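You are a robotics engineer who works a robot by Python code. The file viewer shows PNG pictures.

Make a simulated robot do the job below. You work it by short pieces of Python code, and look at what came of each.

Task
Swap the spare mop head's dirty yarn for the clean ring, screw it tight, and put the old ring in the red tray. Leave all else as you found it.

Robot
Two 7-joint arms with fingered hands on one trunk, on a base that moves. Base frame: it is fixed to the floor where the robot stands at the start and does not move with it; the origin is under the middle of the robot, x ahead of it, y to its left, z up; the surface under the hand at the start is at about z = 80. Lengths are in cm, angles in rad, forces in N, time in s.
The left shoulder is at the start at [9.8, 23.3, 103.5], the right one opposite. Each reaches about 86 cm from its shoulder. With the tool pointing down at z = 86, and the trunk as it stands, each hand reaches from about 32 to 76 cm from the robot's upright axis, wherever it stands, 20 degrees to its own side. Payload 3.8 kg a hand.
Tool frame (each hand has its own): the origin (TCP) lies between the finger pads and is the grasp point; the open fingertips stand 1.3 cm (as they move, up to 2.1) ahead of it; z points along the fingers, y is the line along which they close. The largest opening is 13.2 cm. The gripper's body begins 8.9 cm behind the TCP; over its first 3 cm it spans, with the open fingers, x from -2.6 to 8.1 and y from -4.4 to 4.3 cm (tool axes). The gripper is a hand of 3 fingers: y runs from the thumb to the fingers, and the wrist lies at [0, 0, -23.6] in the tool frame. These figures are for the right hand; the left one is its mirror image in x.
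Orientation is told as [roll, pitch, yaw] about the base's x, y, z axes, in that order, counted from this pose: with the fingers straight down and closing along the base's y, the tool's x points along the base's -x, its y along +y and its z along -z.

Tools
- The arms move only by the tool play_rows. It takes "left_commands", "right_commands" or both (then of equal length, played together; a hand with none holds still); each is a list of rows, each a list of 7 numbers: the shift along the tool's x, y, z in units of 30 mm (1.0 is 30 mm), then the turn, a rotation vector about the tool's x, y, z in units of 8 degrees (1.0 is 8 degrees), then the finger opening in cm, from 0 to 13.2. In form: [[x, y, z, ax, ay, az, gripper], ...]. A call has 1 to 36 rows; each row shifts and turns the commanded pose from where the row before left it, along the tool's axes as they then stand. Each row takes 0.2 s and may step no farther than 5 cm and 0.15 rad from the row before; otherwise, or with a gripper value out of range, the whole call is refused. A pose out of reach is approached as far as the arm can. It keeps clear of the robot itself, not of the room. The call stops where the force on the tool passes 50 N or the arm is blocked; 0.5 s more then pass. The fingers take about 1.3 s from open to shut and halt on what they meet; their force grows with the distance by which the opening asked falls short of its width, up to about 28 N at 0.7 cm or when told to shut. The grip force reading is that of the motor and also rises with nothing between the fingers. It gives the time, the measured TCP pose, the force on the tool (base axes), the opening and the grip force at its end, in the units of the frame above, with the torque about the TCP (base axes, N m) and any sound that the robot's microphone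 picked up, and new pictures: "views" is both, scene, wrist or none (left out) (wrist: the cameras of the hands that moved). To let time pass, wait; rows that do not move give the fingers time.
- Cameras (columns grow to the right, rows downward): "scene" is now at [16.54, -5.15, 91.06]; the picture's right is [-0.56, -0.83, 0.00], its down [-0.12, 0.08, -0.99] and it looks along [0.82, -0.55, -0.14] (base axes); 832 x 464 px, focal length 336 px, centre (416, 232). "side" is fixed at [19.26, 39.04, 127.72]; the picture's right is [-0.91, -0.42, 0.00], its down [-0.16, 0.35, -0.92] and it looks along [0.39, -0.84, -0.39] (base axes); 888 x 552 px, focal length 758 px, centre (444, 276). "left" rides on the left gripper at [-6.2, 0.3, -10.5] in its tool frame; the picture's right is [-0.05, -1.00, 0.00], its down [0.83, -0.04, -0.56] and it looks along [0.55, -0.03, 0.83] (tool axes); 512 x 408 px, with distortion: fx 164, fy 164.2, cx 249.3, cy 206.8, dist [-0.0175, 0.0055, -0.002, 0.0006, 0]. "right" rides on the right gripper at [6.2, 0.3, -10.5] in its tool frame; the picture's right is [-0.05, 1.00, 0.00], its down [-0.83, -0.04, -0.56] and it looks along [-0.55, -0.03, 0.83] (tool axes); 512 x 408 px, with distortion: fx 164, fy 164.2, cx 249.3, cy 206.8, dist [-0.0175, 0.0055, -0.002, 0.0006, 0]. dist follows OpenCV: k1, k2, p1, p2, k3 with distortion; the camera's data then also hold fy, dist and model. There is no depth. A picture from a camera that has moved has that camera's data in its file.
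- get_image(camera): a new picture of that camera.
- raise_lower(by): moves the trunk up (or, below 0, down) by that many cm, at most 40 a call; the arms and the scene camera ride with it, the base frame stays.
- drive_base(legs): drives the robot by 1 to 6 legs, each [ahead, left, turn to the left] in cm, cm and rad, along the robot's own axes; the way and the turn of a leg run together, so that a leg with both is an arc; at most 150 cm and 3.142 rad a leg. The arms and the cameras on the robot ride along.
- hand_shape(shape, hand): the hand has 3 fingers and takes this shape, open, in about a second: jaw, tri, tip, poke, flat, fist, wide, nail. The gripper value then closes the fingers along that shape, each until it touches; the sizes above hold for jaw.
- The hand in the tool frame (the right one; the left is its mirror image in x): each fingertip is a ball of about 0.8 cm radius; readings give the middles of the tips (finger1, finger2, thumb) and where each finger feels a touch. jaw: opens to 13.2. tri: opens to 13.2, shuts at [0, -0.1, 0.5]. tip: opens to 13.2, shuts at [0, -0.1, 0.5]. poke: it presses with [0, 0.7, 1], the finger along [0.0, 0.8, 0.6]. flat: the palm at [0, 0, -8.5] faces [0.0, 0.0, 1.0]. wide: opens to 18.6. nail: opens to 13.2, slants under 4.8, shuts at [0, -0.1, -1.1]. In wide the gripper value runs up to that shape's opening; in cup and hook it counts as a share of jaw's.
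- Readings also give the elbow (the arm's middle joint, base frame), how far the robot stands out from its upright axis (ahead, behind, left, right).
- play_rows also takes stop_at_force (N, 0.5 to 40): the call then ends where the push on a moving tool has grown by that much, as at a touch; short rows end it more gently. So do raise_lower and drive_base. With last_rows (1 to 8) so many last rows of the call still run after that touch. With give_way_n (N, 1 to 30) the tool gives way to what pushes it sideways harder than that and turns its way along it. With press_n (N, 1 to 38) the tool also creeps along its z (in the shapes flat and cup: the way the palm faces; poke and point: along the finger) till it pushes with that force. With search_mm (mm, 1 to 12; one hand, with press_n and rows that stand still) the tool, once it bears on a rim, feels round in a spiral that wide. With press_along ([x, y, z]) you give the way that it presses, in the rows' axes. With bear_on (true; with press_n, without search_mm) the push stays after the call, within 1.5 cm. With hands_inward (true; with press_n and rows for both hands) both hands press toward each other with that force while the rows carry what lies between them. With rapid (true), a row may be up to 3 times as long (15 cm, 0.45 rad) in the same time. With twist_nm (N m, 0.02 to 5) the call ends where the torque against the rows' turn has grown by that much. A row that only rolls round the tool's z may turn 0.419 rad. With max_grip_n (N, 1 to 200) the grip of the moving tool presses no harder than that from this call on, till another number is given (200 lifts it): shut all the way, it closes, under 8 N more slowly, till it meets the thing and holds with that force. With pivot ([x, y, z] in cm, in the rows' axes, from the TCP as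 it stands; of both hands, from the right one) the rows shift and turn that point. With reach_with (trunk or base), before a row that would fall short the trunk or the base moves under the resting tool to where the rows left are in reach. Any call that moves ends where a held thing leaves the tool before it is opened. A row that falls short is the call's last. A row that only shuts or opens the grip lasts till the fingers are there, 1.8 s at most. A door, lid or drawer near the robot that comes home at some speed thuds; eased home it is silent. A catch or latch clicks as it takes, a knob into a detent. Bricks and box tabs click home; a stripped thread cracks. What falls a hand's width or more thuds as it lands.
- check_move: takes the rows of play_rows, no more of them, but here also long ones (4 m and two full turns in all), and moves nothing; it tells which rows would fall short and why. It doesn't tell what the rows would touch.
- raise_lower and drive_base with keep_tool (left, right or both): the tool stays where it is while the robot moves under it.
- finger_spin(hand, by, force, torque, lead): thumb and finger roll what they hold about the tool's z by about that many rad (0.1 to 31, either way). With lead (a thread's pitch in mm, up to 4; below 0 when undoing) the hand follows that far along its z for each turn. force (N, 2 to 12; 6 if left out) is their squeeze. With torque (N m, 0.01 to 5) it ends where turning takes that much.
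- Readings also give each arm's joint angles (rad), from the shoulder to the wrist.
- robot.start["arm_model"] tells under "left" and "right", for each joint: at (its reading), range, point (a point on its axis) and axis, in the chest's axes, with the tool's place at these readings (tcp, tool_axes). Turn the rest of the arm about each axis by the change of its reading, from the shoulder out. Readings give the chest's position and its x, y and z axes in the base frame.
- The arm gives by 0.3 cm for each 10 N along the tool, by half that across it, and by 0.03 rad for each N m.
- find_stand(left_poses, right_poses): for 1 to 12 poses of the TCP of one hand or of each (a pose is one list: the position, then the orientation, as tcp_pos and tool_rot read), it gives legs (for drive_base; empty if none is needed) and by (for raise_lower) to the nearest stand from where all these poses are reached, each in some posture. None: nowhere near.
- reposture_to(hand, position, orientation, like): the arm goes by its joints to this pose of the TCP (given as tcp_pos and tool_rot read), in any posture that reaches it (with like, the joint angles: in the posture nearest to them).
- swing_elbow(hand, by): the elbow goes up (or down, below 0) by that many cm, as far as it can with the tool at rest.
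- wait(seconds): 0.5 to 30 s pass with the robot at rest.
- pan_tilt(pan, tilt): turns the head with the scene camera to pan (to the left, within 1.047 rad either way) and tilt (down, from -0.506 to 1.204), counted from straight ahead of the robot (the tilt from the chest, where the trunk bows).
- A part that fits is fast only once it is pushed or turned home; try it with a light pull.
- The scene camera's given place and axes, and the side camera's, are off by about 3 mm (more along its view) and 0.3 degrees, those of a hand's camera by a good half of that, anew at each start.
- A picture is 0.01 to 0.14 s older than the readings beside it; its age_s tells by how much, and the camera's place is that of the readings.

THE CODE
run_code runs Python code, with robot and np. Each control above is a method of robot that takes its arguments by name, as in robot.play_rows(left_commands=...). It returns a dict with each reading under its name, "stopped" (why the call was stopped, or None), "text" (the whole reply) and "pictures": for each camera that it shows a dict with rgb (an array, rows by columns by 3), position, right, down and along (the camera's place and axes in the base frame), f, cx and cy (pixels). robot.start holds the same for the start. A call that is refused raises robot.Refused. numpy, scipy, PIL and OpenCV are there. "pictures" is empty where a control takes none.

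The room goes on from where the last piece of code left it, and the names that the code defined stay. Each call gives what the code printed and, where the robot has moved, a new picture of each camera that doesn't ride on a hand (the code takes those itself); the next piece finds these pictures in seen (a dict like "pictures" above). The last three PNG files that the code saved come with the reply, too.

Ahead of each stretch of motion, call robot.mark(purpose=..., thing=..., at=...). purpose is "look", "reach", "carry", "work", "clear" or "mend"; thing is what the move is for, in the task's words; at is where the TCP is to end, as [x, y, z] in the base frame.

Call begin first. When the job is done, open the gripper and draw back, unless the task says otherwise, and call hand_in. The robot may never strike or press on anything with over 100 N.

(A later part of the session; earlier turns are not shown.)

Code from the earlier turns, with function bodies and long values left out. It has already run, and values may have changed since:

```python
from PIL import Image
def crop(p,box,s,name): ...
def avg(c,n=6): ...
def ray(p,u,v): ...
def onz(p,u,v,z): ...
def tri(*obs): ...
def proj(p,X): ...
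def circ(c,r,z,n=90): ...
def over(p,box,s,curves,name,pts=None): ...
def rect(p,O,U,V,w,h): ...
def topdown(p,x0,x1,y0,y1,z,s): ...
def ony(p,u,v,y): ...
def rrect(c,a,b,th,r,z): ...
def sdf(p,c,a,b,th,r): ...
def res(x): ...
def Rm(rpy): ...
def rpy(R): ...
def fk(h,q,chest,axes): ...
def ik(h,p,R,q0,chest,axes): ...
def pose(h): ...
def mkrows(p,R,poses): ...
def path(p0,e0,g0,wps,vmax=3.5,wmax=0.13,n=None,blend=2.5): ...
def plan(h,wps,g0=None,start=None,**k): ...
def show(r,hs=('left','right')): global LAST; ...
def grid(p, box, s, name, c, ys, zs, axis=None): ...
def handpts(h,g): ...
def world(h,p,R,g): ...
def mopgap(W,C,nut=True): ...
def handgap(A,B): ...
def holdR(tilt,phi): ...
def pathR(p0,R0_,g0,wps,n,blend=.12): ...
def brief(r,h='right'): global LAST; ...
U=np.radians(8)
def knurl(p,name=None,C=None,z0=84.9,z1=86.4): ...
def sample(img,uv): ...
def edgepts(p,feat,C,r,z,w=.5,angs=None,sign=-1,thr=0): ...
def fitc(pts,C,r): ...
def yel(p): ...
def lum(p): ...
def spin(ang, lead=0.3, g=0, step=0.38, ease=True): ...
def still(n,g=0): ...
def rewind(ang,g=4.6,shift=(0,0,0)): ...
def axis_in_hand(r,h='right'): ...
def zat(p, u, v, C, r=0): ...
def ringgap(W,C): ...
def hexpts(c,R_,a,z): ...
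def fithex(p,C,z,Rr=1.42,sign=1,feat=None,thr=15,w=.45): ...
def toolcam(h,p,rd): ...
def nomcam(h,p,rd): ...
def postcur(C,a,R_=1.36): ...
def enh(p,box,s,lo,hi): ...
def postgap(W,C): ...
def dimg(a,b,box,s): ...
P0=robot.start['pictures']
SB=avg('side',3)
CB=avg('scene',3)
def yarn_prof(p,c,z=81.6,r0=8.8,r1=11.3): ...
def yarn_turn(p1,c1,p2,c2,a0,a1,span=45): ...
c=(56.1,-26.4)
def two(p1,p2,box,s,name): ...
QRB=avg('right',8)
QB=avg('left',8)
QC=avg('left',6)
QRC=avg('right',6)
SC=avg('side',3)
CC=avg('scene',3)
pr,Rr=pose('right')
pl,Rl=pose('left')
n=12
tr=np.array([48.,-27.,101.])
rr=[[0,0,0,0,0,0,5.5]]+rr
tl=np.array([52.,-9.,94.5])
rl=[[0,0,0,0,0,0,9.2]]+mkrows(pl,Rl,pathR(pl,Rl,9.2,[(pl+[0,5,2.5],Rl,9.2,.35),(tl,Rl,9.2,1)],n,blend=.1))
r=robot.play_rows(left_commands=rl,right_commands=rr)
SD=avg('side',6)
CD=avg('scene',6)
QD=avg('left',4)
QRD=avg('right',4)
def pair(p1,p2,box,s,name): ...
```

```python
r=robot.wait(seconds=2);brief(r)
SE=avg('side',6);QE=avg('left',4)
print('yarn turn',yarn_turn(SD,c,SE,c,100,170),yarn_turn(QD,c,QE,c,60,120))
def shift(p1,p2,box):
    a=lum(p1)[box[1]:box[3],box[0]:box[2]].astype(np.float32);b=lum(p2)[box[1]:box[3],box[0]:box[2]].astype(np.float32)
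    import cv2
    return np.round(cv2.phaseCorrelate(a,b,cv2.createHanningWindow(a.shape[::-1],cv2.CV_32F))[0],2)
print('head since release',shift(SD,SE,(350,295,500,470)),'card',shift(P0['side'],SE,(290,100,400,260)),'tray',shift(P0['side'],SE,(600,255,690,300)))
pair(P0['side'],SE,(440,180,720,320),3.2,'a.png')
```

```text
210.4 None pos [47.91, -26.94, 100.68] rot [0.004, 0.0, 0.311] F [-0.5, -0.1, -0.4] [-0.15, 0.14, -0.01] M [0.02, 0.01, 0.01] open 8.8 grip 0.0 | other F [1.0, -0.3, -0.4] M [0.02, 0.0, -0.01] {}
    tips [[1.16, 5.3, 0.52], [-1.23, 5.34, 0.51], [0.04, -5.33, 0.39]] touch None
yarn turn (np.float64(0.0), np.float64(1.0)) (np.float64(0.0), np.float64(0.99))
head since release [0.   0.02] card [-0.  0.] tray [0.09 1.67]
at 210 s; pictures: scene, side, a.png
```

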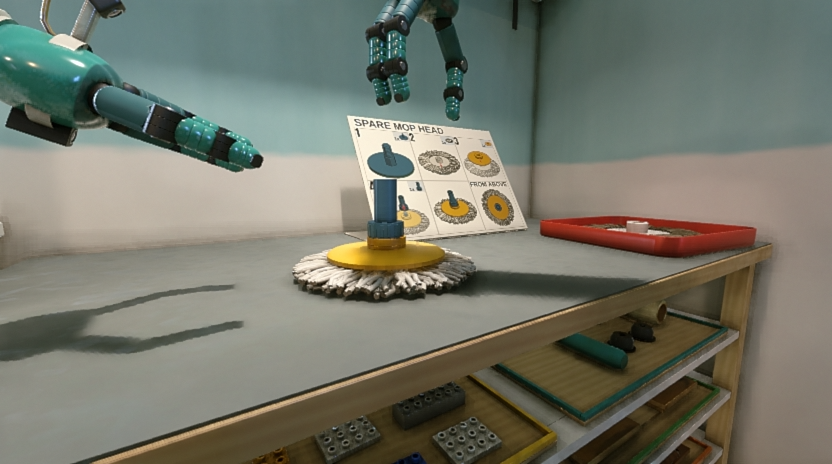

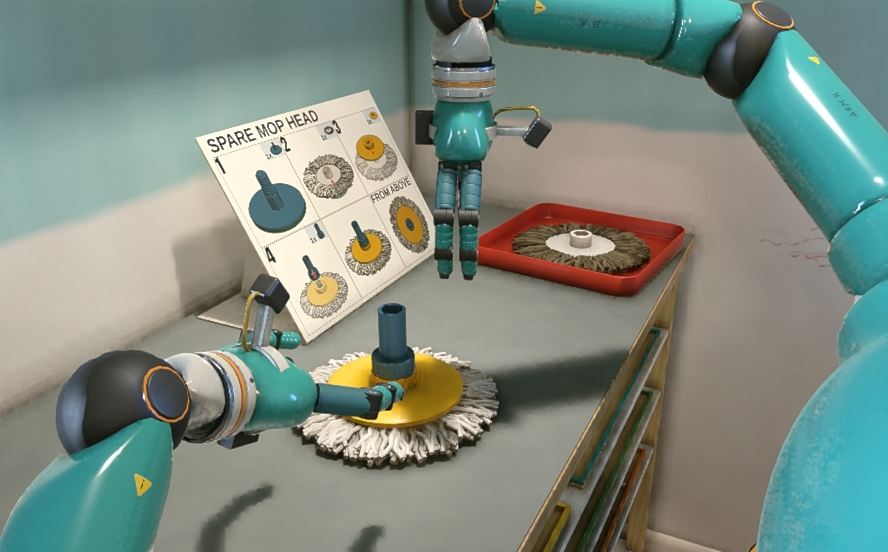

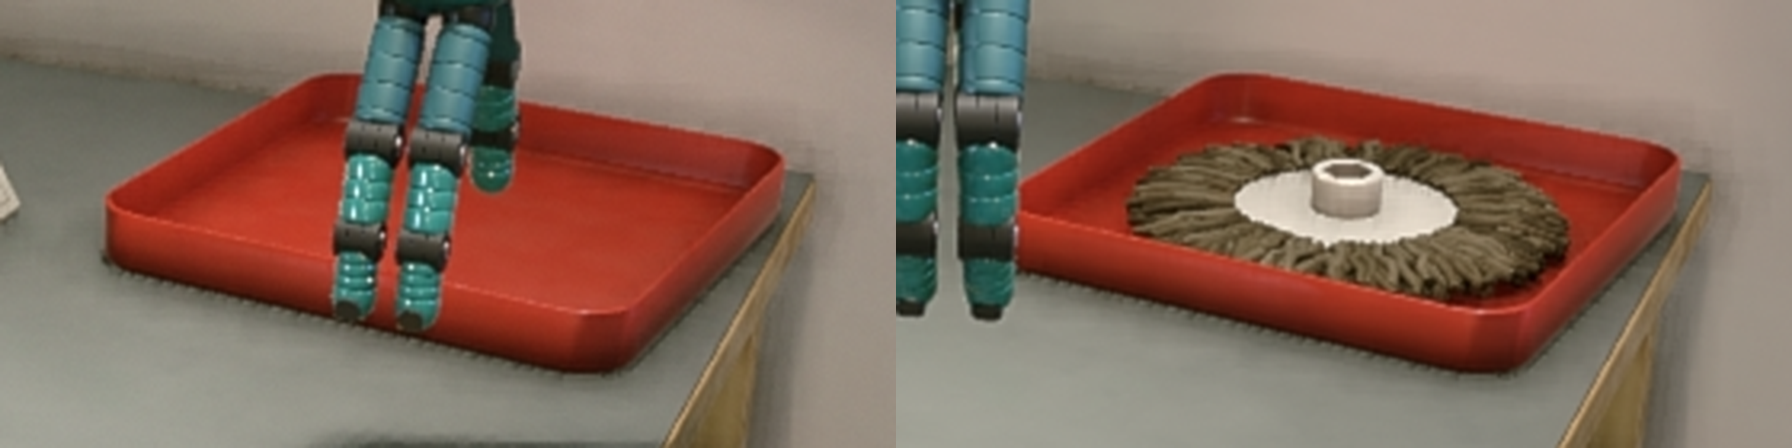

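Request:
hand_in()

```text
Handed in.
```

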